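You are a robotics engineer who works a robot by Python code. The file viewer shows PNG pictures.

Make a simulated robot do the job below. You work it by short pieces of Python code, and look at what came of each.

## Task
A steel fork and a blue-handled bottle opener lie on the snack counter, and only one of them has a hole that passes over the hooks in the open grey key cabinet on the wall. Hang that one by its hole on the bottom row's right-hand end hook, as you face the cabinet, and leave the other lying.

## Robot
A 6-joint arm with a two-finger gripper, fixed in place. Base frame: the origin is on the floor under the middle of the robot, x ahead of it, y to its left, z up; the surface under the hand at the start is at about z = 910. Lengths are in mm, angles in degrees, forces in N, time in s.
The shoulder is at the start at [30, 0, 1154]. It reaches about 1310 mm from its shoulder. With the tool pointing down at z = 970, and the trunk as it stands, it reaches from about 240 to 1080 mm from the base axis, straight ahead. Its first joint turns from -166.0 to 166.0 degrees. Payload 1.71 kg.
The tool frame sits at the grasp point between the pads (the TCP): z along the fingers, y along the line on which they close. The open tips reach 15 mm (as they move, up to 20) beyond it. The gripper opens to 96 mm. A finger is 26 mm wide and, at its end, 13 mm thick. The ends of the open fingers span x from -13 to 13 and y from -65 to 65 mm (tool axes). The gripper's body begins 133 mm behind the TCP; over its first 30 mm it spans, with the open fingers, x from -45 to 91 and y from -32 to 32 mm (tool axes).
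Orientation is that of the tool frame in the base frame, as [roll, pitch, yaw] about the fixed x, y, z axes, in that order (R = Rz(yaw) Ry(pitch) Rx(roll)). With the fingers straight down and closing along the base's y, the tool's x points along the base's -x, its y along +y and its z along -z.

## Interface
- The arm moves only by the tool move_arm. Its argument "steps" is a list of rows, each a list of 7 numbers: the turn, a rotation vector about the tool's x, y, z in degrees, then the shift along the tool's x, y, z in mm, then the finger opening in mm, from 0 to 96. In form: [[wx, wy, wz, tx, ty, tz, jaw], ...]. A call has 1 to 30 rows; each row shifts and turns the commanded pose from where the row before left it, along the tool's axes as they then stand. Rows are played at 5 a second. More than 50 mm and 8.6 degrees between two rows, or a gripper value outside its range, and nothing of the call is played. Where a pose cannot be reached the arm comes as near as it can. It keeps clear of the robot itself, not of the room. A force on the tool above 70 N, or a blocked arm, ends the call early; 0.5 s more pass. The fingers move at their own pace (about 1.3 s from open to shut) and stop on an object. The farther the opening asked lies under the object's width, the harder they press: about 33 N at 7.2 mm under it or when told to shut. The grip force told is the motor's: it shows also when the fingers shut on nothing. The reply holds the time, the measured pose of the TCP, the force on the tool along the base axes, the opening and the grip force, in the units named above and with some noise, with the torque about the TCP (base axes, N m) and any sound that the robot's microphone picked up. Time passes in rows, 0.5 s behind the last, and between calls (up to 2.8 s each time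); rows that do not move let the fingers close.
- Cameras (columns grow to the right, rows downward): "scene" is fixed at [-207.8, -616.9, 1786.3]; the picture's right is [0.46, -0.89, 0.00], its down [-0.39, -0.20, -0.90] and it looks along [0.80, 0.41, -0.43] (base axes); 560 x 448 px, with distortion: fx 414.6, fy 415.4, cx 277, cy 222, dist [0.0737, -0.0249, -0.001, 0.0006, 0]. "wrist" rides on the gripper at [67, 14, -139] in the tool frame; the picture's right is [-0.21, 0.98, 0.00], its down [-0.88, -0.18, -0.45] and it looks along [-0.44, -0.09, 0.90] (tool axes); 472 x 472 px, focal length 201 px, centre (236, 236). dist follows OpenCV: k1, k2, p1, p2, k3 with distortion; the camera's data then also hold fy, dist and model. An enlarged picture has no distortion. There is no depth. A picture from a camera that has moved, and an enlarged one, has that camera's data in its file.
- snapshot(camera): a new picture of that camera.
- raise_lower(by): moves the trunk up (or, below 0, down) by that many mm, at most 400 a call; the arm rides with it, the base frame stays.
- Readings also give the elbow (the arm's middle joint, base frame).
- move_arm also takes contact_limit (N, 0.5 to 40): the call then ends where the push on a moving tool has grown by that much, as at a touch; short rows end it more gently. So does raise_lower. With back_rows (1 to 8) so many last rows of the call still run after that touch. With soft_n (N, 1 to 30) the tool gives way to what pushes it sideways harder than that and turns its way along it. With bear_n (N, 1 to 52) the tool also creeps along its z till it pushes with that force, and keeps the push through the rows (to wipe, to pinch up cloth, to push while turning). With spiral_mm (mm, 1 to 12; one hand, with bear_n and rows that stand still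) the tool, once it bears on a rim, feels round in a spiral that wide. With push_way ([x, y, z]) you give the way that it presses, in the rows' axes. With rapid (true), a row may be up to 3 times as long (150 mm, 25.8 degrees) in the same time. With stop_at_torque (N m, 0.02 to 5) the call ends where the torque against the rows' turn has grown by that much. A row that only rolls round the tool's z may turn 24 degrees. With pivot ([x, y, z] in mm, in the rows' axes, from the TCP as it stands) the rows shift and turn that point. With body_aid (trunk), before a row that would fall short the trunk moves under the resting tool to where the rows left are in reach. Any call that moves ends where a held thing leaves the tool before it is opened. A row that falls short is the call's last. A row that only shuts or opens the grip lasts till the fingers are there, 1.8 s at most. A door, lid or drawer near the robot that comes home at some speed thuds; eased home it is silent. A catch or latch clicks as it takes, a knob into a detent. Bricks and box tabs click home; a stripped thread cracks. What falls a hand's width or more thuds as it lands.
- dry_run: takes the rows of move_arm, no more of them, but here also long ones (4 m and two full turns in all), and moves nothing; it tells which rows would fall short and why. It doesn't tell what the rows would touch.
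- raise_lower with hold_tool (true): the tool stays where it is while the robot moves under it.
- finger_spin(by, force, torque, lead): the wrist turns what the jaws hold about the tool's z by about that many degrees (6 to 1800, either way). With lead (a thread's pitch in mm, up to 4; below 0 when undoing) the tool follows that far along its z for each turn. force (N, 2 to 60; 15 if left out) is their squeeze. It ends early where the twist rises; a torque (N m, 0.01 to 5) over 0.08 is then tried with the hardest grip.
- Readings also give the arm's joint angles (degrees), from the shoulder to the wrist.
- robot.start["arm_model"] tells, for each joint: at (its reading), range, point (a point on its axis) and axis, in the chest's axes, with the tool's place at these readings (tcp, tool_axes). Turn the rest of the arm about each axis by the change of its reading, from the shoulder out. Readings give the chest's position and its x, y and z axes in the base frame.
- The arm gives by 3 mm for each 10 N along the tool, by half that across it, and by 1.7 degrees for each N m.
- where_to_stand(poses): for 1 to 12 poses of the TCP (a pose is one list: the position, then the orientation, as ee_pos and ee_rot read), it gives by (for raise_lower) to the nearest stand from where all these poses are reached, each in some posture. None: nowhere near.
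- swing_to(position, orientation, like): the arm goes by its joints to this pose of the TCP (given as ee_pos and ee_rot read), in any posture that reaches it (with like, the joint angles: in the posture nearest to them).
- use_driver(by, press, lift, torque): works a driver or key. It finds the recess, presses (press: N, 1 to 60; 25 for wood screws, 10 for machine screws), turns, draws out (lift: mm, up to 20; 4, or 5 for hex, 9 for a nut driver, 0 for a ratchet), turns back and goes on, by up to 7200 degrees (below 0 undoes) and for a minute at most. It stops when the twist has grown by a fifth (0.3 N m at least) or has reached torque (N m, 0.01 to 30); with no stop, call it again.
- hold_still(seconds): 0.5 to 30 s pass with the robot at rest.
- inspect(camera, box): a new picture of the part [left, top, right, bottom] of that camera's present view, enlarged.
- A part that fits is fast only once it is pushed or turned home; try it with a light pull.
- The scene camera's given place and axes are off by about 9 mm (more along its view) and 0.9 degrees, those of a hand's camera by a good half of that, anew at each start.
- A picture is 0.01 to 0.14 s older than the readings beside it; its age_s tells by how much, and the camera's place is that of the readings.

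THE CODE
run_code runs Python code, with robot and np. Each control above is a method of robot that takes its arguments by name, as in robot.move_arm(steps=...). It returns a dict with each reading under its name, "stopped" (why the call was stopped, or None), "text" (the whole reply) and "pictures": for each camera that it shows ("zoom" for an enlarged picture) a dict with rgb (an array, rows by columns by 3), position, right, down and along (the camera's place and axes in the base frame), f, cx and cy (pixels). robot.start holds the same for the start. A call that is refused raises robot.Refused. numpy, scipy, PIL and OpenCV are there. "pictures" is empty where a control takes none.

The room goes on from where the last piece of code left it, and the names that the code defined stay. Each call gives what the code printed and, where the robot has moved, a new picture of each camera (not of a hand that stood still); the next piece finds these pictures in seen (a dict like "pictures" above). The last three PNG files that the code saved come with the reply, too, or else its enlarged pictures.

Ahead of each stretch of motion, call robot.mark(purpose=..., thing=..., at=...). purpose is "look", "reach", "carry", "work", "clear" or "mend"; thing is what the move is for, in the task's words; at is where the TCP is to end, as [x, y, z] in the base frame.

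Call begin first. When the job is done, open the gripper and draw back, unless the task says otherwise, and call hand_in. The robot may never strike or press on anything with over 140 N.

Request:
begin()

```text
The code runs in /workdir/runs/start0.
t: 0.0
ee_pos: [276.0, -463.1, 1676.5]
ee_rot: [-179.9, 0.0, 179.9]
ft_force: [-0.6, 0.8, 0.1]
ft_torque: [-0.01, 0.01, 0.01]
grip_width: 96.2
gripper_force: 0.0
joint angles: [64.8, 5.3, 0.0, 52.3, 0.7, 89.5, -64.8]
elbow: [51.6, -41.2, 1649.2]
trunk travel left (down, up): [-321.0, 69.0]
chest position: [18.6, -1.0, 1154.4]
chest axes: [[0.9999, -0.0001, -0.0155], [0.0001, 1.0, 0.0], [0.0155, 0.0, 0.9999]]
at 0 s; pictures: scene, wrist
```

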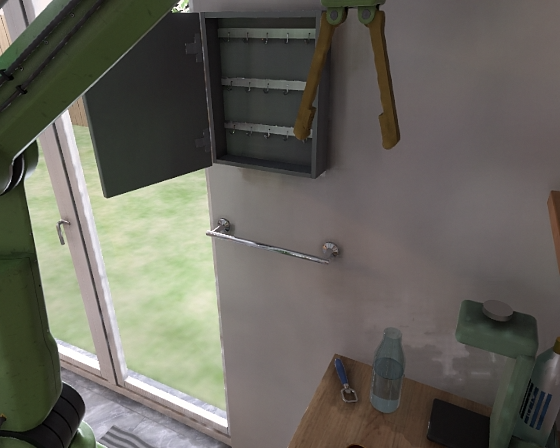

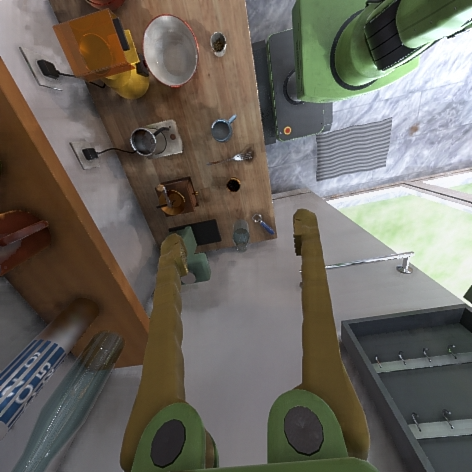

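```python
print(robot.start.keys())
print(robot.start['arm_model'])
for k,p in robot.start['pictures'].items():
    print(k,{a:b for a,b in p.items() if a!='rgb'})
from PIL import Image
def save(p,name): Image.fromarray(p['rgb']).save(name)
z1=robot.inspect(camera='scene',box=[310,340,390,420]); save(z1['pictures']['zoom'],'a.png')
z2=robot.inspect(camera='scene',box=[190,0,350,190]); save(z2['pictures']['zoom'],'b.png')
z3=robot.inspect(camera='wrist',box=[195,140,305,250]); save(z3['pictures']['zoom'],'c.png')
for z in (z1,z2,z3): print({a:(b if a!='rgb' else b.shape) for a,b in z['pictures']['zoom'].items()})
```

```text
dict_keys(['stopped', 'text', 't', 'ee_pos', 'ee_rot', 'ft_force', 'ft_torque', 'grip_width', 'gripper_force', 'joint angles', 'elbow', 'trunk travel left (down, up)', 'chest position', 'chest axes', 'pictures', 'arm_model'])
{'at': [64.83, 5.33, 0.0, 52.25, 0.7, 89.54, -64.82], 'range': [[-164.0, 164.0], [-52.0, 84.0], [0.0, 0.0], [28.0, 167.0], [-164.0, 164.0], [-115.0, 115.0], [-172.0, 172.0]], 'point': [[14.8, 0.0, -177.4], [12.1, 0.0, 0.6], [15.7, -12.5, 149.8], [24.0, -41.9, 497.9], [174.6, -371.6, 782.4], [217.1, -462.1, 783.0], [219.1, -462.3, 718.1]], 'axis': [[0.0155, 0.0, -0.9999], [0.0, 0.0, 0.0], [0.0, 0.0, 0.0], [0.0, 0.0, 0.0], [0.4252, -0.9051, 0.0066], [0.9047, 0.4253, 0.0263], [0.03, -0.0021, -0.9996]], 'slides': [False, False, False, False, False, False, False], 'tcp': [224.7, -462.7, 531.2], 'tool_axes': [[-0.9996, 0.0002, -0.03], [0.0003, 1.0, -0.0021], [0.03, -0.0021, -0.9996]]}
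scene {'position': array([-207.8, -616.9, 1786.3]), 'right': array([ 0.4593, -0.8883,  0.    ]), 'down': array([-0.3855, -0.1993, -0.9009]), 'along': array([ 0.8003,  0.4138, -0.434 ]), 'f': 414.6, 'cx': 277.0, 'cy': 222.0, 'fy': 415.4, 'dist': array([ 0.0737, -0.0249, -0.001 ,  0.0006,  0.    ]), 'model': 'radial', 'age_s': 0.051}
wrist {'position': array([ 209.2, -447.8, 1814.4]), 'right': array([ 0.2074,  0.9783, -0.0019]), 'down': array([ 0.8763, -0.1849,  0.4449]), 'along': array([ 0.4349, -0.0939, -0.8956]), 'f': 201.2, 'cx': 236.0, 'cy': 236.0, 'age_s': 0.048}
{'position': array([-207.8, -616.9, 1786.3]), 'right': array([ 0.4593, -0.8883,  0.    ]), 'down': array([-0.3855, -0.1993, -0.9009]), 'along': array([ 0.8003,  0.4138, -0.434 ]), 'f': 2360.8, 'cx': -130.9, 'cy': -664.2, 'age_s': 0.051, 'rgb': (445, 560, 3)}
{'position': array([-207.8, -616.9, 1786.3]), 'right': array([ 0.4593, -0.8883,  0.    ]), 'down': array([-0.3855, -0.1993, -0.9009]), 'along': array([ 0.8003,  0.4138, -0.434 ]), 'f': 995.8, 'cx': 296.6, 'cy': 521.7, 'age_s': 0.051, 'rgb': (445, 560, 3)}
{'position': array([ 209.2, -447.8, 1814.4]), 'right': array([ 0.2074,  0.9783, -0.0019]), 'down': array([ 0.8763, -0.1849,  0.4449]), 'along': array([ 0.4349, -0.0939, -0.8956]), 'f': 863.3, 'cx': 175.9, 'cy': 411.9, 'age_s': 0.048, 'rgb': (472, 472, 3)}
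at 0 s; pictures: a.png, b.png, c.png
```

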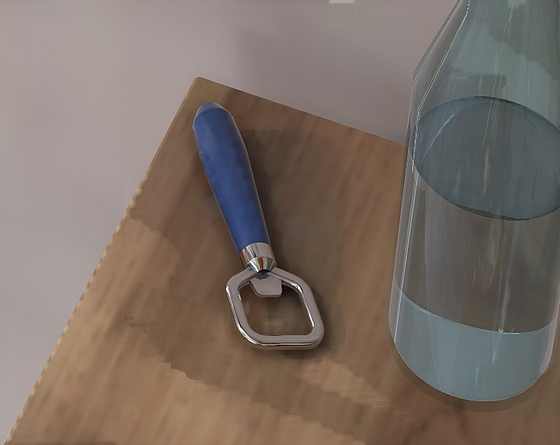

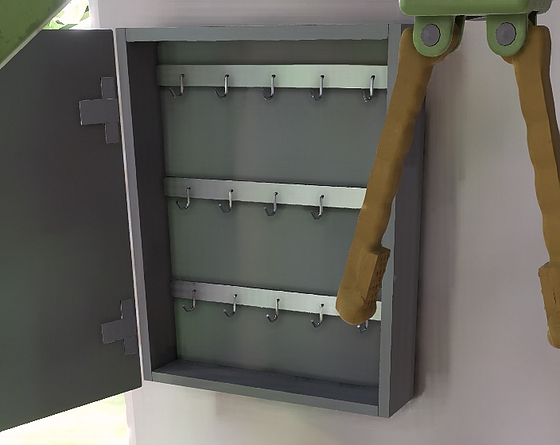

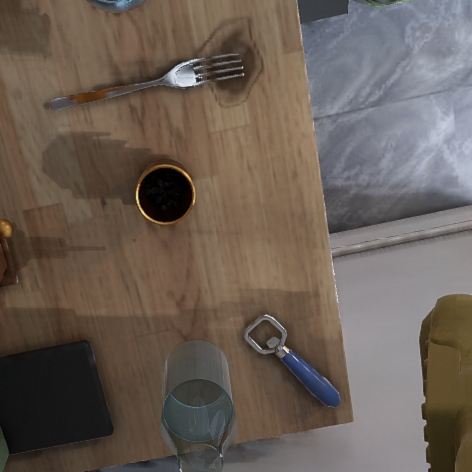

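```python
import cv2
from scipy.spatial.transform import Rotation as Rot
np.set_printoptions(precision=2,suppress=True)
def zoom(cam,box,name=None):
    p=robot.inspect(camera=cam,box=box)['pictures']['zoom']
    if name: save(p,name)
    return p
def ray(p,u,v):
    if 'dist' in p:
        K=np.array([[p['f'],0,p['cx']],[0,p.get('fy',p['f']),p['cy']],[0,0,1]])
        x,y=cv2.undistortPoints(np.array([[[u,v]]],float),K,np.array(p['dist']))[0,0]
    else: x,y=(u-p['cx'])/p['f'],(v-p['cy'])/p['f']
    d=x*np.array(p['right'])+y*np.array(p['down'])+np.array(p['along'])
    return np.array(p['position'],float),d/np.linalg.norm(d)
def onplane(p,u,v,ax,val):
    o,d=ray(p,u,v); return o+d*(val-o[ax])/d[ax]
def tri(*rs):
    A=np.zeros((3,3));b=np.zeros(3)
    for o,d in rs:
        M=np.eye(3)-np.outer(d,d);A+=M;b+=M@o
    X=np.linalg.solve(A,b)
    return X,[float(np.linalg.norm(np.cross(X-o,d))) for o,d in rs]
def proj(p,X):
    d=np.array(X,float)-p['position'];z=d@p['along']
    return np.array([p['cx']+p['f']*(d@p['right'])/z,p['cy']+p['f']*(d@p['down'])/z])
S1=z1['pictures']['zoom'];S2=z2['pictures']['zoom'];W1=z3['pictures']['zoom']
W2=zoom('wrist',[335,305,472,442],'a.png')
W3=zoom('wrist',[240,202,290,252],'b.png')
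S3=zoom('scene',[270,100,340,160],'c.png')
print(tri(ray(S1,195,77),ray(W1,353,421)))
print(tri(ray(S1,208,105),ray(W1,337,404)))
print(tri(ray(S1,262,263),ray(W1,280,349)))
print(onplane(W1,353,421,2,910),onplane(S1,195,77,2,910))
```

```text
(array([ 702.89, -339.06,  908.38]), [2.3866512869087906, 2.3866512869088377])
(array([ 667.21, -357.19,  927.58]), [1.7380231426425188, 1.7380231426424777])
(array([ 590.87, -410.95,  919.18]), [0.7044428012108453, 0.704442801210716])
[ 703.04 -341.42  910.  ] [ 700.07 -337.45  910.  ]
at 0 s; pictures: a.png, b.png, c.png
```

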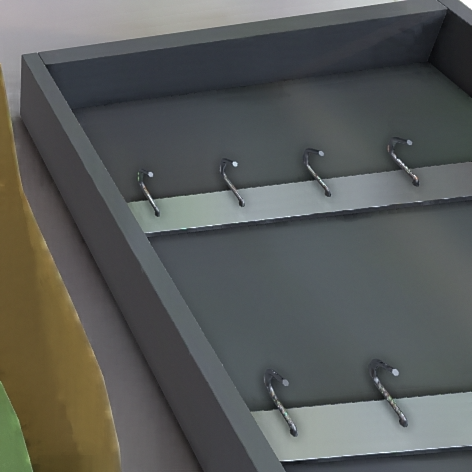

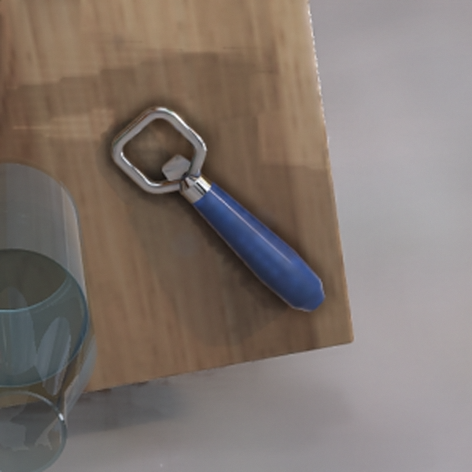

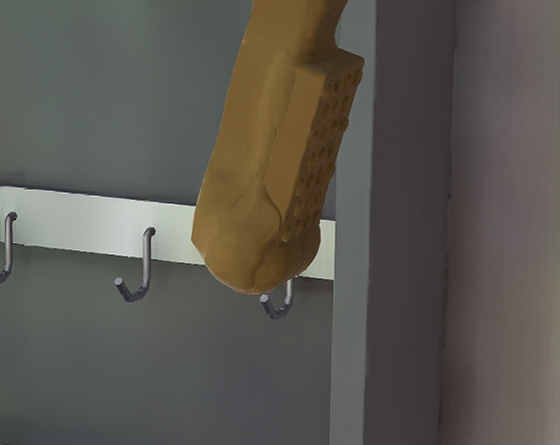

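```python
print('tip5',tri(ray(S3,265,298),ray(W2,152,174)))
print('tip4',tri(ray(S3,119,282),ray(W2,235,164)))
print('base4',tri(ray(S3,151,232),ray(W2,242,204)))
print('base3',tri(ray(S3,13,216),ray(W2,328,194)))
print('bend4',tri(ray(S3,131,298),ray(W2,226,160)))
print('bend5',tri(ray(S3,275,315),ray(W2,143,171)))
print('front bottom right outer',tri(ray(S2,388,417),ray(W2,22,55)))
print('back bottom right outer',tri(ray(S2,413,397),ray(W2,21,117)))
print('front bottom left inner',tri(ray(S2,152,372),ray(W2,447,10)))
print('back bottom left inner',tri(ray(S2,178,358),ray(W2,430,62)))
print('front bottom right inner',tri(ray(S2,378,406),ray(W2,45,65)))
for n,(u,v) in dict(butt=(319,303),neck=(190,184),ferrule=(201,194),looptop=(133,127),c1=(160,107),c2=(113,152),c3=(207,148),c4=(152,193)).items():
    print(n,onplane(W3,u,v,2,919))
for n,(u,v) in dict(butt=(208,106),neck=(262,265),ferrule=(256,248),looptop=(288,343)).items():
    print(n,onplane(S1,u,v,2,919))
print('bottle base',onplane(S1,470,402,2,910),onplane(S1,390,340,2,910),onplane(W1,197,341,2,910))
print('bottle top',tri(ray(robot.start['pictures']['scene'],393,331),ray(robot.start['pictures']['wrist'],241,249)))
W4=zoom('wrist',[205,135,265,180],'a.png')
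W5=zoom('wrist',[140,180,330,370],'b.png')
S4=zoom('scene',[280,250,560,448],'c.png')
```

```text
tip5 (array([ 711.97, -218.11, 1525.01]), [4.839222296903486, 4.839222296903514])
tip4 (array([ 720.48, -161.21, 1520.92]), [5.31638815074298, 5.316388150743175])
base4 (array([ 743.99, -161.74, 1532.96]), [5.481888122372004, 5.481888122372031])
base3 (array([ 751.4 , -104.14, 1529.95]), [5.376625726865974, 5.376625726865887])
bend4 (array([ 726.16, -162.26, 1514.41]), [4.680268416806611, 4.680268416806387])
bend5 (array([ 720.28, -218.41, 1517.51]), [5.023624158816905, 5.023624158816934])
front bottom right outer (array([ 682.86, -265.96, 1445.14]), [4.978756306179043, 4.978756306179313])
back bottom right outer (array([ 752.88, -265.67, 1445.69]), [5.090433568412127, 5.090433568412296])
front bottom left inner (array([ 712.41,   44.33, 1437.58]), [4.416296246367369, 4.416296246367623])
back bottom left inner (array([ 761.81,   40.74, 1442.18]), [4.191349758772524, 4.19134975877249])
front bottom right inner (array([ 686.39, -253.12, 1453.58]), [4.935276831172592, 4.935276831172295])
butt [ 672.29 -356.64  919.  ]
neck [ 591.87 -412.31  919.  ]
ferrule [ 598.46 -407.68  919.  ]
looptop [ 555.52 -435.46  919.  ]
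c1 [ 547.85 -420.52  919.  ]
c2 [ 566.65 -447.58  919.  ]
c3 [ 574.3 -400.9  919. ]
c4 [ 592.76 -432.01  919.  ]
butt [ 674.46 -353.27  919.  ]
neck [ 589.57 -410.66  919.  ]
ferrule [ 597.97 -404.86  919.  ]
looptop [ 552.43 -435.51  919.  ]
bottle base [ 566.61 -515.09  910.  ] [ 583.2  -474.26  910.  ] [ 566.23 -500.97  910.  ]
bottle top (array([ 592.85, -507.91, 1141.61]), [3.461480869744685, 3.4614808697447863])
at 0 s; pictures: a.png, b.png, c.png
```

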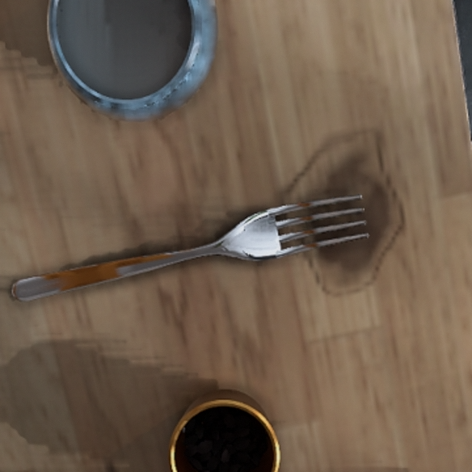

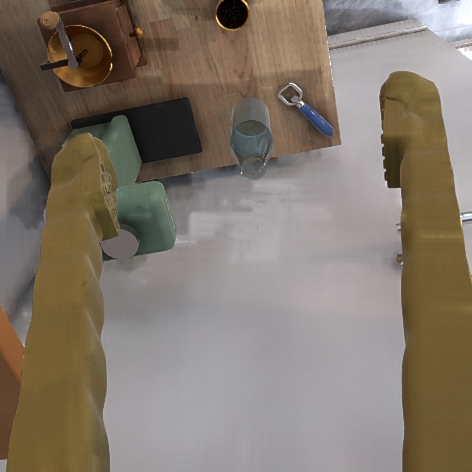

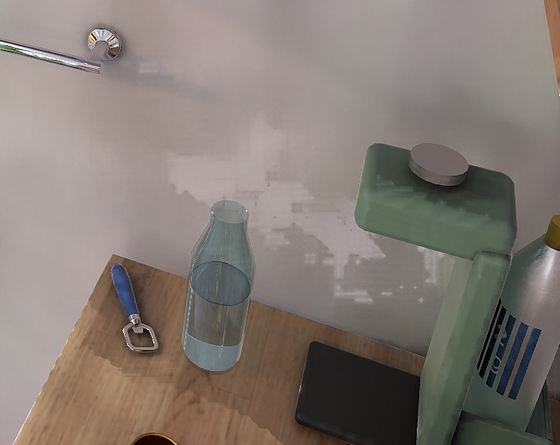

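```python
S0=robot.start['pictures']['scene'];W0=robot.start['pictures']['wrist']
a=onplane(W1,353,421,2,910);b=onplane(W1,298,2,2,910);c=onplane(W1,60,466,2,910)
print(np.degrees(np.arctan2(*(a-b)[1::-1])),np.degrees(np.arctan2(*(a-c)[1::-1])))
print('rail mount R',tri(ray(S4,104,44),ray(W5,404,260)))
print('rail mount L',tri(ray(S0,223,225),ray(W0,406,269)))
print('rail end L',tri(ray(S0,207,234),ray(W0,414,252)))
def T(pos,R):
    M=np.eye(4);M[:3,:3]=R;M[:3,3]=pos;return M
def pose(r): return T(r['ee_pos'],Rot.from_euler('xyz',r['ee_rot'],degrees=True).as_matrix())
def frame(x,z):
    z=np.array(z,float);z/=np.linalg.norm(z);x=np.array(x,float);x=x-z*(x@z);x/=np.linalg.norm(x);return np.c_[x,np.cross(z,x),z]
def row(A,B,jaw):
    D=np.linalg.inv(A)@B
    return [float(v) for v in list(Rot.from_matrix(D[:3,:3]).as_rotvec(degrees=True))+list(D[:3,3])+[jaw]]
def p6(M): return [float(v) for v in list(M[:3,3])+list(Rot.from_matrix(M[:3,:3]).as_euler('xyz',degrees=True))]
def Ryp(yaw,tilt):
    # tool x azimuth=yaw; tilt = angle of tool x from vertical (90 = flat, fingers down)
    h=np.array([np.cos(np.radians(yaw)),np.sin(np.radians(yaw)),0]);u=np.array([0,0,1.]);t=np.radians(tilt)
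    return frame(np.sin(t)*h+np.cos(t)*u,np.cos(t)*h-np.sin(t)*u)
T0=pose(robot.start)
Tpre=T([642,-376,1020],Ryp(214,90));Tg=T([642,-376,932],Ryp(214,90))
for name,yaws in (('ccw',(250,300,353)),('cw',(150,70,-7))):
    seq=[T0,Tpre,Tg,T([620,-350,1050],Ryp(214,90)),T([560,-290,1170],Ryp(yaws[0],85)),T([540,-240,1300],Ryp(yaws[1],65)),T([570,-200,1430],Ryp(yaws[2],42)),T([645,-209,1445],Ryp(yaws[2],42)),T([652,-210,1435],Ryp(yaws[2],33))]
    rows=[row(seq[i],seq[i+1],50) for i in range(len(seq)-1)]
    print(name,robot.dry_run(steps=rows)['text'])
print(robot.where_to_stand(poses=[p6(Tg),p6(seq[-1]),p6(seq[-2])])['text'])
```

```text
-0.20891934611922125 88.02289172627077
rail mount R (array([ 734.58, -302.89, 1230.22]), [8.769203494910348, 8.769203494910181])
rail mount L (array([ 768.21,   77.44, 1203.01]), [3.6604614027700078, 3.6604614027700353])
rail end L (array([ 700.27,   93.6 , 1199.24]), [0.9851628572968504, 0.9851628572968185])
ccw would fall short: row 6, 7, 8 (row 6: joint 6 at its end (1 is at the shoulder); short by 52.0 mm and 21.0 degrees; another posture of the arm reaches the last pose; with body_aid the robot looks for a place from which the rows are in reach)
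cw every row is in reach
by: 0.0
at 0 s; pictures: scene, wrist
```

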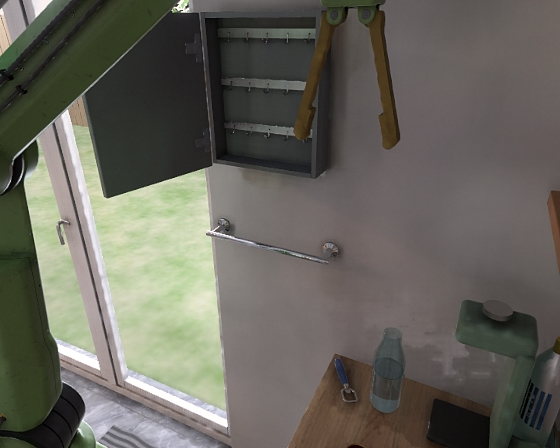

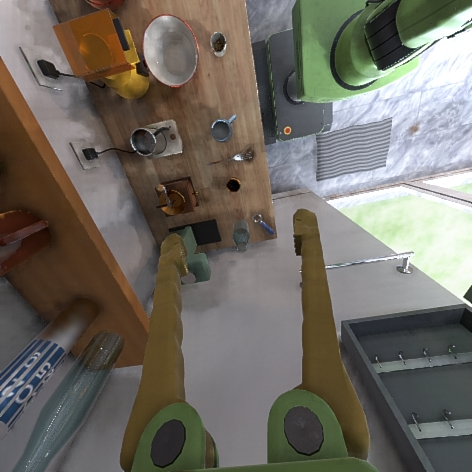

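```python
A0={}
A0['hook']=zoom('wrist',[338,312,418,392],'a.png')
A0['cabL']=zoom('wrist',[392,298,472,378])
A0['cab2']=zoom('wrist',[392,385,472,465])
A0['railL']=zoom('wrist',[350,225,430,305])
A0['railR']=zoom('wrist',[275,230,355,310],'b.png')
A0['table']=zoom('wrist',[205,175,285,255])
G0=zoom('scene',[280,0,420,160],'c.png')
print(robot.snapshot(camera='wrist').keys())
```

```text
dict_keys(['stopped', 'text', 'taken', 'pictures'])
at 0 s; pictures: a.png, b.png, c.png
```

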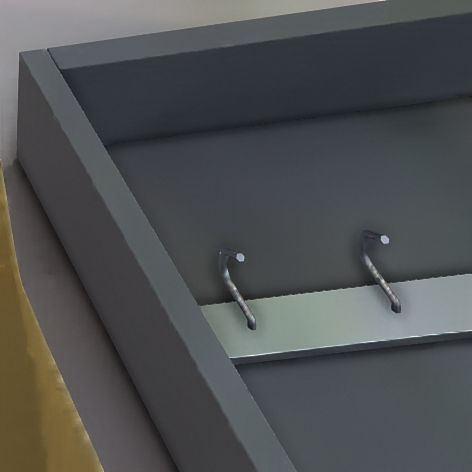

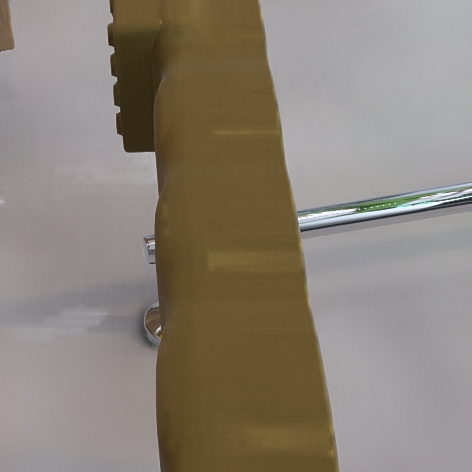

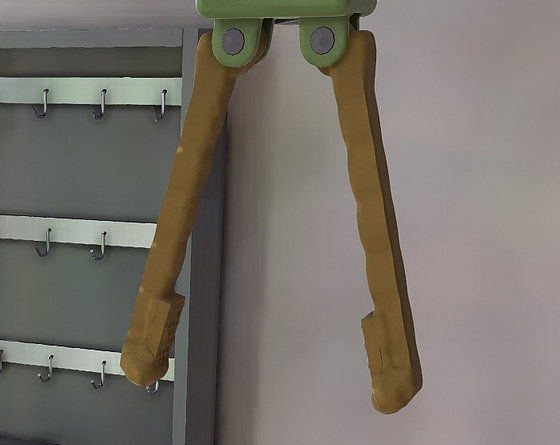

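```python
from scipy.interpolate import CubicSpline
from scipy.spatial.transform import RotationSpline
cmd=T0.copy();jaw=96.;last=robot.start
def plan(A,wps,j0,j1=None,v=36,w=7,ease=True,n=None):
    P=[A]+list(wps); j1=j0 if j1 is None else j1
    d=[max(np.linalg.norm(P[i+1][:3,3]-P[i][:3,3])/v,np.degrees(Rot.from_matrix(P[i][:3,:3].T@P[i+1][:3,:3]).magnitude())/w,1e-3) for i in range(len(P)-1)]
    s=np.r_[0,np.cumsum(d)]
    cs=CubicSpline(s,[p[:3,3] for p in P],bc_type='natural');rs=RotationSpline(s,Rot.from_matrix([p[:3,:3] for p in P]))
    if n is None: n=max(1,int(np.ceil(s[-1]))+(2 if ease else 0))
    wt=np.array([min(1,(i+1)/3,(n-i)/3) for i in range(n)]) if ease else np.ones(n)
    ss=np.cumsum(wt)/wt.sum()*s[-1]
    Q=[A]+[T(cs(x),rs(x).as_matrix()) for x in ss]
    return [row(Q[i],Q[i+1],j0+(j1-j0)*(i+1)/n) for i in range(n)],Q
def go(wps,j=None,v=36,w=7,ease=True,n=None,**kw):
    global cmd,jaw,last
    rows,Q=plan(cmd,wps,jaw,j,v,w,ease,n)
    r=robot.move_arm(steps=rows,**kw);last=r
    jaw=rows[-1][6]
    print(r['text']);print('aim',np.array(p6(Q[-1])))
    cmd=Q[-1].copy() if not r['stopped'] else pose(r)
    return r
robot.mark(purpose='reach',thing='blue-handled bottle opener',at=[640,-378,932])
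r1=go([T([333,-450,1572],Ryp(186,90))],j=56)
Wp=r1['pictures']['wrist']
def zat(cam,X,half=40,name=None,p=None):
    p=p or robot.snapshot(camera=cam)['pictures'][cam]
    u,v=proj(p,X);H,W=p['rgb'].shape[:2];hw=half*W/H
    u=min(max(u,hw),W-hw);v=min(max(v,half),H-half)
    return zoom(cam,[int(round(u-hw)),int(round(v-half)),int(round(u+hw)),int(round(v+half))],name)
A1={}
A1['hook']=zat('wrist',[700,-215,1505],45,'a.png')
A1['railR']=zat('wrist',[690,-300,1230],40,'b.png')
G1=zoom('scene',[250,0,450,260],'c.png')
```

```text
t: 1.8
ee_pos: [334.3, -448.1, 1571.8]
ee_rot: [-179.9, -0.1, -174.0]
ft_force: [0.1, 0.7, -0.6]
ft_torque: [-0.01, -0.03, -0.01]
grip_width: 55.6
gripper_force: 0.1
joint angles: [58.3, 0.0, 0.0, 67.5, 0.5, 89.5, -64.3]
elbow: [29.4, -1.7, 1654.6]
joints allow a turn about the tool's z of: [230.0, -110.0]
trunk travel left (down, up): [-321.0, 69.0]
chest position: [18.7, -0.9, 1154.4]
chest axes: [[0.9999, -0.0001, -0.0156], [0.0001, 1.0, 0.0], [0.0156, 0.0, 0.9999]]
aim [ 333. -450. 1572. -180.    0. -174.]
Traceback (most recent call last):
  File "code6", line 24, in <module>
    Wp=r1['pictures']['wrist']
       ~~~~~~~~~~~~~~^^^^^^^^^
KeyError: 'wrist'
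at 2 s; pictures: scene, wrist
```

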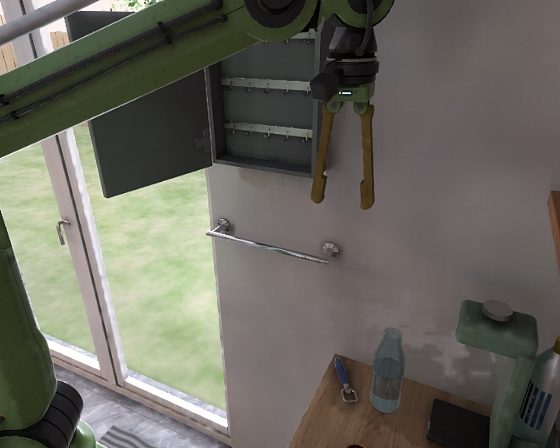

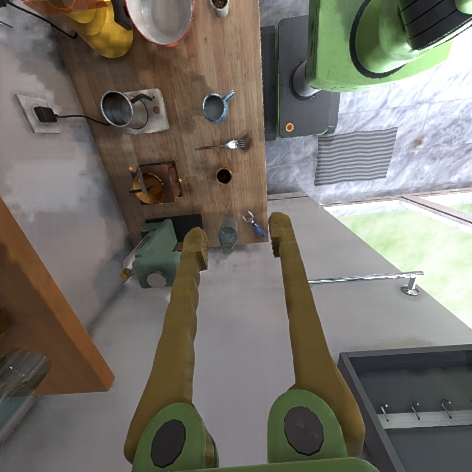

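```python
def zat(cam,X,half=40,name=None,p=None):
    p=p or robot.snapshot(camera=cam)['pictures'][cam]
    u,v=proj(p,X);H,W=p['rgb'].shape[:2];hw=half*W/H
    u=min(max(u,hw),W-hw);v=min(max(v,half),H-half)
    return zoom(cam,[int(round(u-hw)),int(round(v-half)),int(round(u+hw)),int(round(v+half))],name)
A1={}
A1['hook']=zoom('wrist',[335,345,425,435],'a.png')
A1['railL']=zoom('wrist',[360,240,440,320])
A1['table']=zoom('wrist',[200,175,280,255])
A1['cabL']=zoom('wrist',[392,345,472,425])
G1=zoom('scene',[250,0,450,220],'c.png')
def mont(ps,name): Image.fromarray(np.hstack([p['rgb'] for p in ps])).save(name)
Image.fromarray(np.vstack([np.hstack([A0['railL']['rgb'],A1['railL']['rgb']]),np.hstack([A0['table']['rgb'],A1['table']['rgb']])])).save('b.png')
for k,p in A1.items(): print(p['position'],p['along'].tolist())
```

```text
[ 265.9 -439.  1710.4] [0.4397, -0.0452, -0.897]
[ 265.9 -439.  1710.4] [0.4397, -0.0452, -0.897]
[ 265.9 -439.  1710.4] [0.4397, -0.0452, -0.897]
[ 265.9 -439.  1710.4] [0.4397, -0.0452, -0.897]
at 2 s; pictures: a.png, c.png, b.png
```

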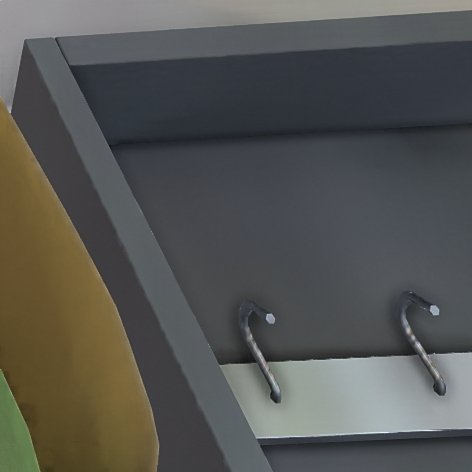

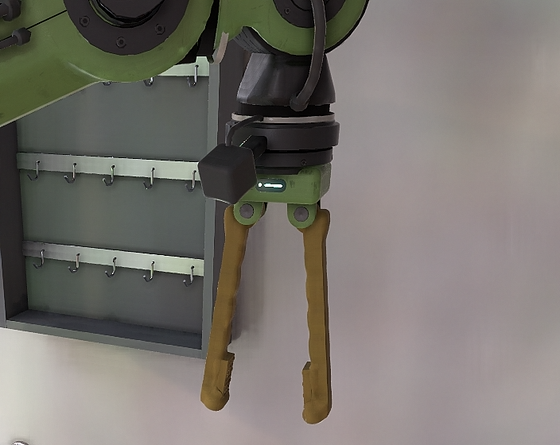

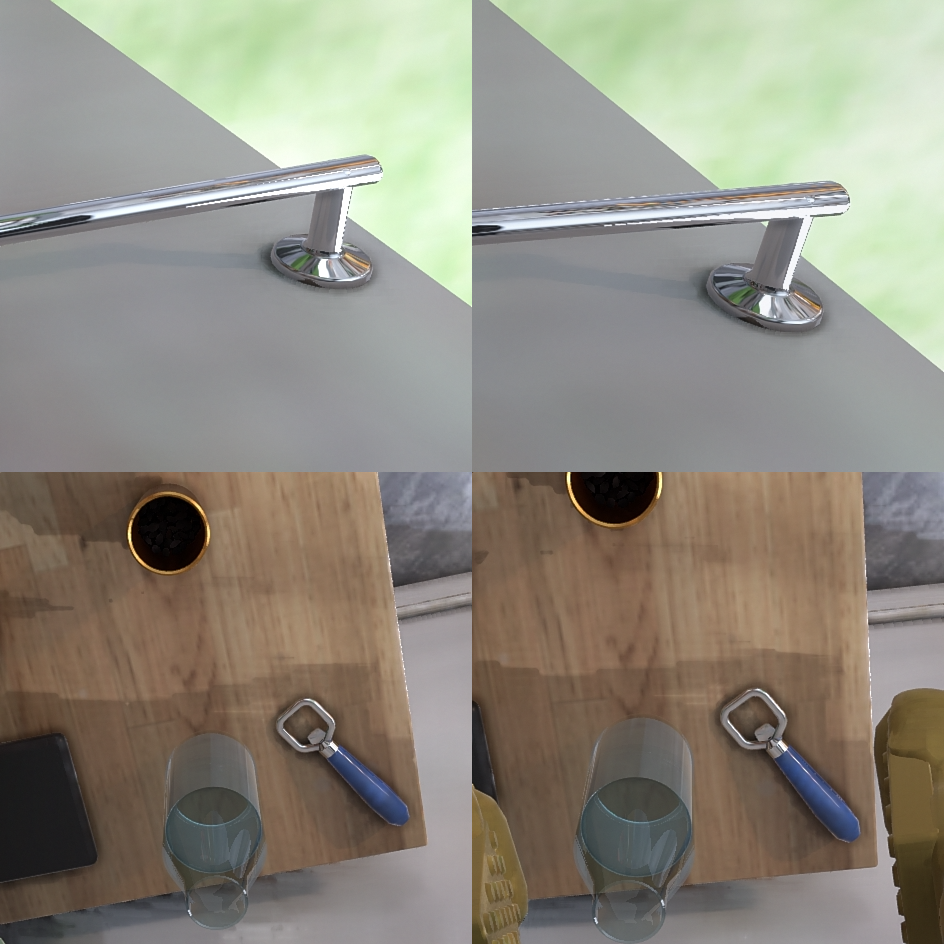

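```python
S5=zoom('scene',[245,110,339,185],'a.png')
S6=zoom('scene',[195,105,289,180],'b.png')
S7=zoom('scene',[195,180,355,308])
P1=zoom('wrist',[130,272,330,472])
Image.fromarray(np.hstack([S7['rgb'],P1['rgb'][27:]])).save('c.png')
```

```text
at 2 s; pictures: a.png, b.png, c.png
```

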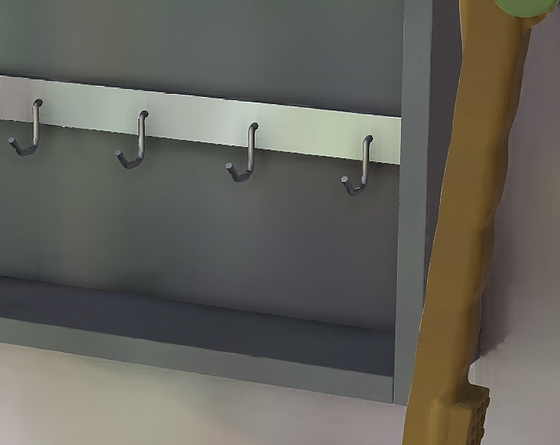

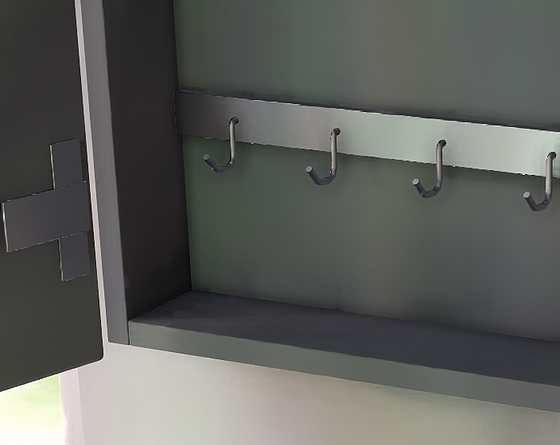

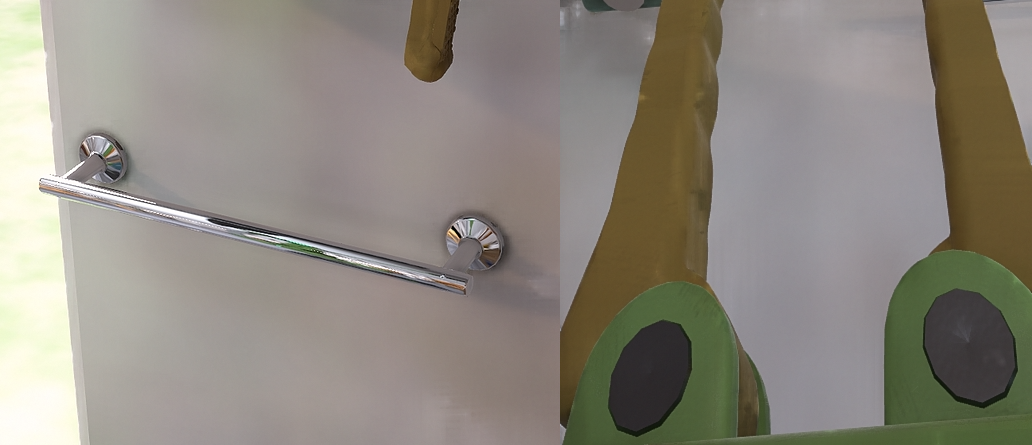

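```python
from scipy.optimize import least_squares
T1=pose(r1)
OBS={
'tip5':[(A0['hook'],240,257),(A1['hook'],270,318),(S5,345,179)],
'tip4':[(A0['hook'],385,240),(A1['hook'],435,311),(S5,229,165)],
'base5':[(A0['hook'],252,325),(A1['hook'],276,397),(S5,369,138)],
'base4':[(A0['hook'],396,308),(A1['hook'],440,388),(S5,255,126)],
'tip3':[(W2,321,153),(S5,118,152)],'base3':[(W2,328,193),(S5,145,114)],
'tip2':[(W2,410,143),(S5,12,139)],'base2':[(W2,416,183),(S5,39,102)],
'FBRo':[(A0['hook'],19,52),(A1['hook'],25,40),(S2,388,417)],
'seam':[(A0['hook'],47,49),(A1['hook'],55,38),(S5,393,403)],
'FBRi':[(A0['hook'],60,70),(A1['hook'],70,67),(S5,394,377)],
'BBRo':[(A0['hook'],17,160),(S2,413,397)],
'FBLi':[(W2,447,10),(S6,128,321)],'BBLi':[(W2,430,62),(S6,192,289)],
'railL':[(A0['railL'],381,170),(A1['railL'],375,198),(S7,41,185)],
'mountL':[(A0['railL'],322,262),(A1['railL'],293,298),(S7,104,157)],
'railR':[(A0['railR'],147,250),(S7,468,285)],
'corner':[(A0['table'],427,374),(A1['table'],405,393),(S1,195,77)],
'neck':[(A0['table'],322,273),(A1['table'],299,271),(S1,262,267)],
'bottle':[(A0['table'],218,432),(A1['table'],158,441),(S4,230,211)],
}
PINS=[(G0,T0,1,233,41),(G0,T0,-1,321,40),(G1,T1,1,247,211),(G1,T1,-1,302,214),(P1,T1,1,410,346),(P1,T1,-1,90,376)]
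SAMEZ=[('tip5','tip4'),('tip5','tip3'),('tip5','tip2'),('base5','base4'),('base5','base3'),('base5','base2'),('FBRi','FBLi'),('FBRi','BBLi'),('FBRo','BBRo'),('railL','railR'),('railL','mountL')]
def isscene(p): return abs(p['position'][0]+207.8)<0.2
def key(p): return tuple(np.round(np.array(p['position'])/4).astype(int))
CAL={'s':np.zeros(6),'w':np.zeros(6),'pp':{}}
def cor(p,cal=None):
    cal=cal or CAL
    c=cal['s'] if isscene(p) else cal['w']+cal['pp'].get(key(p),0)
    R=np.c_[p['right'],p['down'],p['along']]
    R2=R@Rot.from_rotvec(c[:3],degrees=True).as_matrix()
    q=dict(p);q.update(position=np.array(p['position'])+R@c[3:],right=R2[:,0],down=R2[:,1],along=R2[:,2]);return q
def BA(verbose=True):
    global CAL,PT
    names=list(OBS);keys=sorted({key(p) for o in OBS.values() for p,_,_ in o if not isscene(p)})
    X0=[tri(*[ray(cor(p),u,v) for p,u,v in OBS[n]])[0] for n in names]
    x0=np.r_[CAL['s'],CAL['w'],[18,18,-120],np.zeros(6*len(keys)),np.ravel(X0)]
    def un(x):
        cal={'s':x[:6],'w':x[6:12],'pp':{k:x[15+6*i:21+6*i] for i,k in enumerate(keys)}}
        return cal,x[12:15],dict(zip(names,x[15+6*len(keys):].reshape(-1,3)))
    def f(x):
        cal,pin,P=un(x);r=[cal['s']/[.6,.6,.6,6,6,9],cal['w']/[.35,.35,.35,3,3,4]]
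        for k in keys: r.append(cal['pp'][k]/[.06,.06,.06,.4,.4,.4])
        cache={}
        for n in names:
            for p,u,v in OBS[n]:
                if id(p) not in cache: cache[id(p)]=cor(p,cal)
                r.append((proj(cache[id(p)],P[n])-[u,v])/1.3)
        for p,Tt,s,u,v in PINS:
            r.append((proj(cor(p,dict(cal,pp={})),(Tt@[pin[0],s*pin[1],pin[2],1])[:3])-[u,v])/(2.5 if isscene(p) else 4))
        r.append([(P[a][2]-P[b][2])/.6 for a,b in SAMEZ])
        r.append([(P['corner'][2]-910)/6])
        return np.concatenate(r)
    s=least_squares(f,x0,loss='soft_l1');CAL,pin,PT=un(s.x)
    cov=np.linalg.inv(s.jac.T@s.jac);sd=np.sqrt(np.diag(cov));_,_,SD=un(sd)
    print('cost',s.cost,'n',len(s.fun)-len(s.x),'scene',CAL['s'],sd[:6],'wrist',CAL['w'],sd[6:12],'pin',pin)
    if verbose:
        for n in names: print(n,PT[n],SD[n],[round(float(np.linalg.norm(proj(cor(p),PT[n])-[u,v])),1) for p,u,v in OBS[n]])
BA()
```

```text
cost 13.19473577201724 n 65 scene [-0.06  0.06  0.67  4.45 -1.87 -0.44] [0.24 0.3  0.26 3.66 3.76 4.3 ] wrist [ 0.06  0.04 -0.19 -2.21 -1.5  -1.14] [0.27 0.22 0.32 0.93 3.1  3.4 ] pin [   3.75   17.88 -113.69]
tip5 [ 703.87 -224.86 1528.05] [5.12 2.85 3.93] [0.2, 0.2, 0.2]
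tip4 [ 704.39 -172.32 1528.03] [5.26 3.13 3.94] [0.2, 0.3, 0.5]
base5 [ 728.3  -224.72 1539.16] [5.27 2.96 4.01] [0.1, 0.3, 0.5]
base4 [ 727.96 -172.67 1539.06] [5.43 3.23 4.02] [0.6, 0.8, 0.2]
tip3 [ 703.38 -120.41 1528.1 ] [5.59 3.46 3.96] [0.3, 0.4]
base3 [ 727.27 -120.67 1539.19] [5.76 3.56 4.03] [0.3, 0.2]
tip2 [ 704.29  -67.68 1528.09] [5.81 3.8  3.96] [0.1, 0.2]
base2 [ 727.39  -68.29 1539.21] [5.98 3.89 4.04] [0.2, 0.3]
FBRo [ 678.98 -270.16 1446.34] [5.73 2.85 4.26] [0.3, 0.2, 0.7]
seam [ 682.66 -257.07 1443.91] [5.35 2.77 3.95] [0.2, 0.3, 0.1]
FBRi [ 683.   -256.86 1455.05] [5.15 2.67 3.96] [0.9, 1.1, 0.6]
BBRo [ 750.95 -269.33 1446.29] [6.36 3.16 4.27] [0.3, 0.9]
FBLi [ 681.94   17.26 1454.97] [6.07 4.41 3.98] [1.1, 0.8]
BBLi [ 736.06   19.07 1455.1 ] [6.5  4.61 3.99] [0.8, 0.6]
railL [ 684.17   77.89 1220.67] [6.4  4.97 4.53] [1.3, 0.8, 3.8]
mountL [ 746.96   54.84 1220.74] [6.78 4.98 4.55] [0.4, 0.4, 1.4]
railR [ 684.81 -313.01 1220.66] [5.87 2.87 4.52] [0.2, 0.2]
corner [ 699.86 -339.08  908.61] [6.79 3.56 4.92] [1.1, 0.9, 0.1]
neck [ 586.37 -412.82  919.25] [6.27 3.19 5.37] [1.1, 0.6, 0.6]
bottle [ 595.17 -506.72 1130.98] [5.81 2.67 5.27] [0.5, 0.4, 0.8]
at 2 s; pictures: none, as the robot has not moved
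```

```python
butt=tri(ray(cor(S1),208,108),ray(cor(W3),318,302));lt=tri(ray(cor(S1),288,342),ray(cor(W3),136,130))
print(butt,lt,PT['neck'])
b=onplane(cor(W3),318,302,2,921);l=onplane(cor(W3),133,127,2,917)
ax=(l-b);ax[2]=0;L=np.linalg.norm(ax);ax/=L;yaw=np.degrees(np.arctan2(ax[1],ax[0]))%360
g=b+ax*35;g[2]=931;print(b,l,L,yaw,g)
Rg=Ryp(yaw,100);print(Rg)
Tg=T(g,Rg);Tpre=T(g-Rg[:,2]*70,Rg)
mid=T([585,-402,1110],Ryp(yaw-4,98))
rows,Q=plan(cmd,[mid,Tpre],jaw,52,v=38);print(len(rows),max(np.linalg.norm(r[3:6]) for r in rows))
d=robot.dry_run(steps=rows)['text'];print(d)
if 'every row' in d:
    robot.mark(purpose='reach',thing='blue-handled bottle opener',at=g.tolist())
    r2=go([mid,Tpre],j=52,v=38);T2=pose(r2)
    A2={'all':zat('wrist',(b+l)/2,100,'a.png')}
    G2=zoom('scene',[270,200,440,420],'b.png')
```

```text
(array([ 664.02, -357.1 ,  926.  ]), [0.8689216265802086, 0.8689216265801939]) (array([ 556.78, -434.11,  911.71]), [0.9811620505899572, 0.9811620505898231]) [ 586.37 -412.82  919.25]
[ 666.22 -355.78  921.  ] [ 552.44 -434.52  917.  ] 138.36302099970226 214.68408108880521 [ 637.44 -375.7   931.  ]
[[-0.81 -0.57  0.14]
 [-0.56  0.82  0.1 ]
 [-0.17  0.   -0.98]]
20 36.217432939080226
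every row is in reach
t: 6.9
ee_pos: [625.4, -381.1, 1001.4]
ee_rot: [179.9, 9.7, -145.5]
ft_force: [-0.5, -0.5, -0.5]
ft_torque: [0.0, -0.05, -0.02]
grip_width: 52.4
gripper_force: 0.1
joint angles: [36.8, 30.2, 0.0, 135.1, 9.8, 86.3, -71.7]
elbow: [230.2, -151.5, 1583.3]
joints allow a turn about the tool's z of: [240.0, -100.0]
trunk travel left (down, up): [-321.0, 69.0]
chest position: [18.7, -1.0, 1154.4]
chest axes: [[0.9999, -0.0001, -0.0156], [0.0001, 1.0, 0.0001], [0.0156, -0.0001, 0.9999]]
aim [ 627.44 -382.61  999.94 -180.     10.   -145.32]
at 7 s; pictures: scene, wrist, a.png, b.png
```

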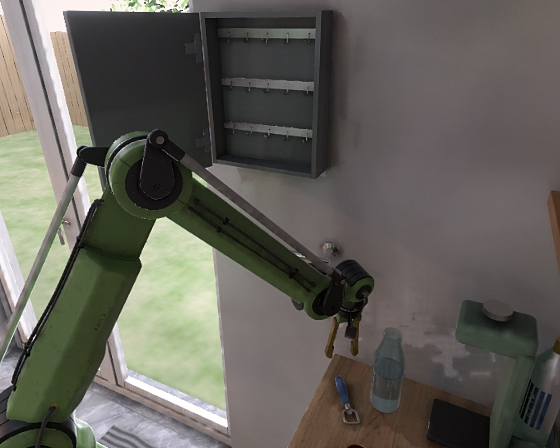

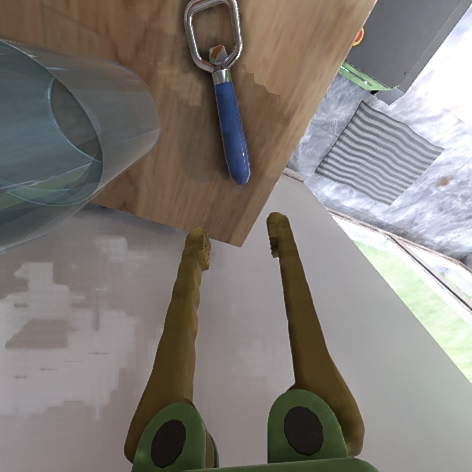

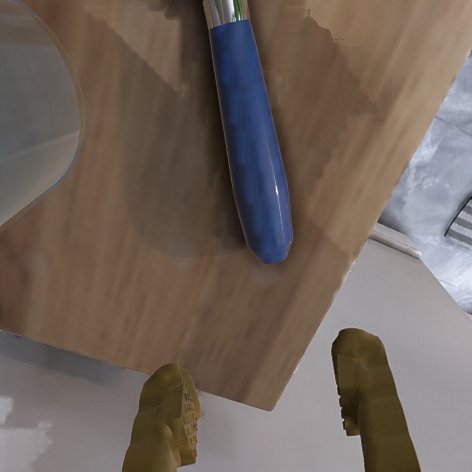

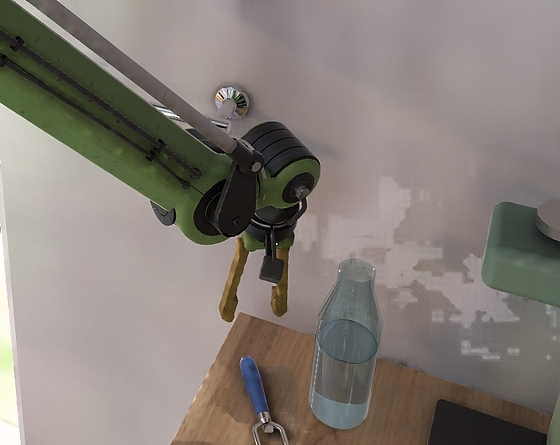

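```python
A2['loop']=zoom('wrist',[165,0,265,100],'a.png')
A2['handle']=zoom('wrist',[165,65,295,195],'b.png')
S8=zoom('scene',[305,350,405,430],'c.png')
print(onplane(cor(A2['all']),271,411,2,909))
```

```text
[ 700.12 -340.    909.  ]
at 7 s; pictures: a.png, b.png, c.png
```

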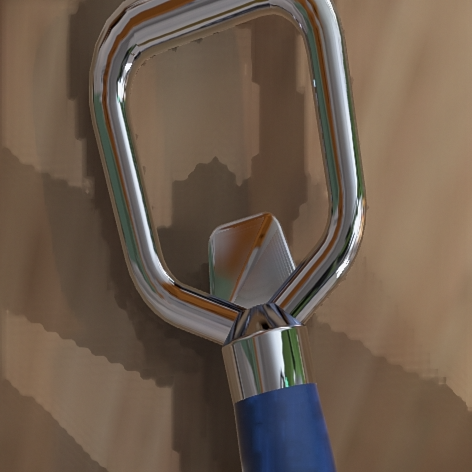

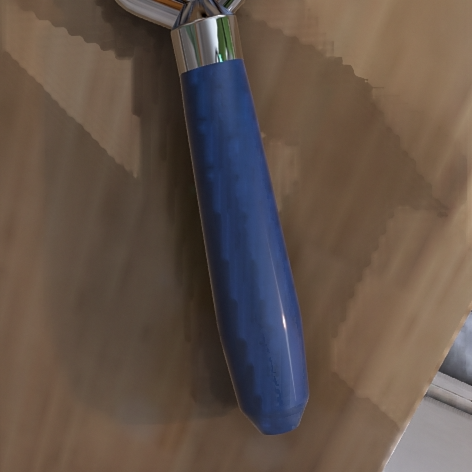

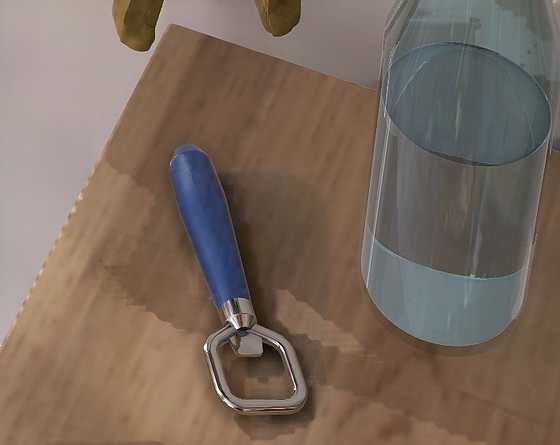

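```python
OBS['corner'].append((A2['all'],271,411))
OBS['tabL']=[(A2['loop'],212,230),(S8,262,352)]
OBS['tabR']=[(A2['loop'],270,214),(S8,238,353)]
OBS['ferTop']=[(A2['loop'],276,391),(S8,235,299)]
OBS['ferTop2']=[(A2['loop'],262,331),(S8,240,314)]
BA()
H=cor(A2['handle']);Lp=cor(A2['loop'])
for z in (916,920):
    print('z',z)
    for n,(a,b_) in dict(fer=((180,73),(243,59)),mid=((198,200),(272,185)),wide=((218,330),(299,313)),end=((240,408),(308,396)),butt=((264,433),(298,426))).items():
        pa,pb=onplane(H,*a,2,z),onplane(H,*b_,2,z);print(n,(pa+pb)/2,np.linalg.norm(pa-pb).round(1),proj(cor(S8),(pa+pb)/2))
for n,(a,b_) in dict(outer=((100,170),(358,125)),inner=((137,165),(321,130))).items():
    pa,pb=onplane(Lp,*a,2,914),onplane(Lp,*b_,2,914);print(n,(pa+pb)/2,np.linalg.norm(pa-pb).round(1))
print('inner top',tri(ray(Lp,212,29),ray(cor(S8),265,399)))
print('bottle edge',[onplane(cor(seen['wrist']),u,v,2,909) for u,v in ((160,120),(145,85),(150,150))])
```

```text
cost 14.880512540957685 n 71 scene [-0.04  0.07  0.71  3.69 -2.29 -2.23] [0.13 0.24 0.25 3.5  3.68 4.25] wrist [ 0.03  0.12 -0.23 -2.51 -1.13 -1.99] [0.15 0.17 0.32 0.78 2.74 3.53] pin [   4.63   17.7  -114.95]
tip5 [ 704.45 -224.18 1529.04] [4.19 2.68 3.36] [0.2, 0.2, 0.3]
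tip4 [ 705.01 -171.5  1529.02] [4.43 2.93 3.37] [0.2, 0.3, 0.5]
base5 [ 728.89 -224.05 1540.19] [4.38 2.78 3.38] [0.1, 0.3, 0.4]
base4 [ 728.59 -171.87 1540.09] [4.65 3.02 3.39] [0.6, 0.8, 0.2]
tip3 [ 704.03 -119.47 1529.09] [4.87 3.24 3.39] [0.3, 0.4]
base3 [ 727.95 -119.75 1540.23] [5.1  3.33 3.41] [0.3, 0.3]
tip2 [ 704.99  -66.6  1529.09] [5.19 3.55 3.39] [0.2, 0.2]
base2 [ 728.11  -67.23 1540.26] [5.41 3.63 3.41] [0.2, 0.4]
FBRo [ 679.94 -269.39 1446.92] [4.88 2.59 3.89] [0.3, 0.3, 0.7]
seam [ 683.61 -256.24 1444.5 ] [4.37 2.5  3.53] [0.2, 0.3, 0.2]
FBRi [ 683.59 -256.19 1455.88] [3.99 2.48 3.43] [0.8, 1.1, 0.7]
BBRo [ 752.11 -268.47 1446.87] [5.36 2.87 3.91] [0.3, 0.9]
FBLi [ 682.71   18.66 1455.82] [5.33 4.15 3.45] [1.1, 0.8]
BBLi [ 737.01   20.51 1455.95] [5.66 4.34 3.46] [0.9, 0.7]
railL [ 685.16   79.91 1220.74] [4.98 4.64 4.1 ] [1.4, 0.9, 3.7]
mountL [ 748.17   56.86 1220.82] [5.28 4.62 4.11] [0.3, 0.4, 1.7]
railR [ 685.89 -312.14 1220.71] [4.36 2.4  4.09] [0.2, 0.3]
corner [ 702.62 -337.87  906.05] [4.29 2.6  4.7 ] [0.8, 1.3, 0.5, 1.0]
neck [ 587.94 -411.91  917.44] [4.3  2.31 5.14] [1.1, 0.7, 0.9]
bottle [ 596.68 -506.37 1130.  ] [4.49 1.87 5.1 ] [0.4, 0.3, 0.6]
tabL [ 523.31 -445.11  911.44] [2.61 2.01 3.71] [0.4, 1.6]
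tabR [ 517.7  -436.77  912.37] [2.59 2.   3.69] [0.1, 0.3]
ferTop [ 539.25 -427.41  918.76] [2.57 1.99 3.77] [0.2, 0.5]
ferTop2 [ 532.59 -432.43  918.81] [2.58 1.99 3.74] [0.2, 0.5]
z 916
fer [ 539.49 -427.56  916.  ] 14.8 [234.63 303.07]
mid [ 560.81 -413.11  916.  ] 18.9 [219.32 257.29]
wide [ 586.91 -395.57  916.  ] 22.8 [201.77 203.96]
end [ 605.9  -382.48  916.  ] 20.3 [188.89 166.59]
butt [ 612.78 -377.11  916.  ] 10.4 [183.1  152.95]
z 920
fer [ 539.55 -427.48  920.  ] 14.5 [235.05 296.56]
mid [ 560.47 -413.3   920.  ] 18.5 [219.99 251.7 ]
wide [ 586.08 -396.09  920.  ] 22.3 [202.71 199.39]
end [ 604.71 -383.25  920.  ] 19.9 [190.02 162.71]
butt [ 611.46 -377.98  920.  ] 10.2 [184.32 149.32]
outer [ 513.3  -445.56  914.  ] 41.7
inner [ 513.27 -445.51  914.  ] 29.8
inner top (array([ 501.72, -453.35,  910.22]), [0.8429450562411127, 0.8429450562410714])
bottle edge [array([ 588.23, -472.21,  909.  ]), array([ 566.88, -488.9 ,  909.  ]), array([ 618.63, -476.39,  909.  ])]
at 7 s; pictures: none, as the robot has not moved
```

```python
ax=np.array([513.3-586.9,-445.5+395.6,0]);ax/=np.linalg.norm(ax);yaw=np.degrees(np.arctan2(ax[1],ax[0]))%360;print(yaw)
g=np.array([586.9,-395.6,929])+ax*2
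Rg=Ryp(yaw,97);Tg=T(g,Rg)
seq=[cmd,Tg,T([575,-385,1030],Rg),T([545,-310,1170],Ryp(165,92)),T([540,-250,1330],Ryp(70,72)),T([575,-225,1440],Ryp(0,50)),T([640,-225,1465],Ryp(0,50)),T([655,-225,1442],Ryp(0,36)),T([560,-225,1500],Ryp(0,36))]
d=robot.dry_run(steps=[row(seq[i],seq[i+1],50) for i in range(len(seq)-1)])['text'];print(d)
if 'every row' in d:
    robot.mark(purpose='reach',thing='blue-handled bottle opener',at=g.tolist())
    r3=go([T(g+[10,4,45],Rg),T(g+[0,0,17],Rg)],j=44,v=18);T3=pose(r3)
    A3={'loop':zat('wrist',[513,-445,912],55,'a.png'),'handle':zat('wrist',[580,-400,916],70,'b.png')}
    S9=zoom('scene',[305,350,405,430],'c.png')
```

```text
214.13684402495738
every row is in reach
t: 8.7
ee_pos: [584.5, -396.7, 947.6]
ee_rot: [-179.9, 7.0, -146.0]
ft_force: [0.6, 0.5, 0.0]
ft_torque: [0.02, 0.0, 0.02]
grip_width: 44.2
gripper_force: 0.0
joint angles: [39.0, 33.5, 0.0, 142.3, 7.3, 87.2, -73.3]
elbow: [240.9, -173.7, 1571.4]
joints allow a turn about the tool's z of: [240.0, -100.0]
trunk travel left (down, up): [-321.0, 69.0]
chest position: [18.8, -1.0, 1154.4]
chest axes: [[0.9999, -0.0001, -0.0157], [0.0001, 1.0, 0.0001], [0.0157, -0.0001, 0.9999]]
aim [ 585.24 -396.72  946.   -180.      7.   -145.86]
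at 9 s; pictures: scene, wrist, a.png, b.png, c.png
```

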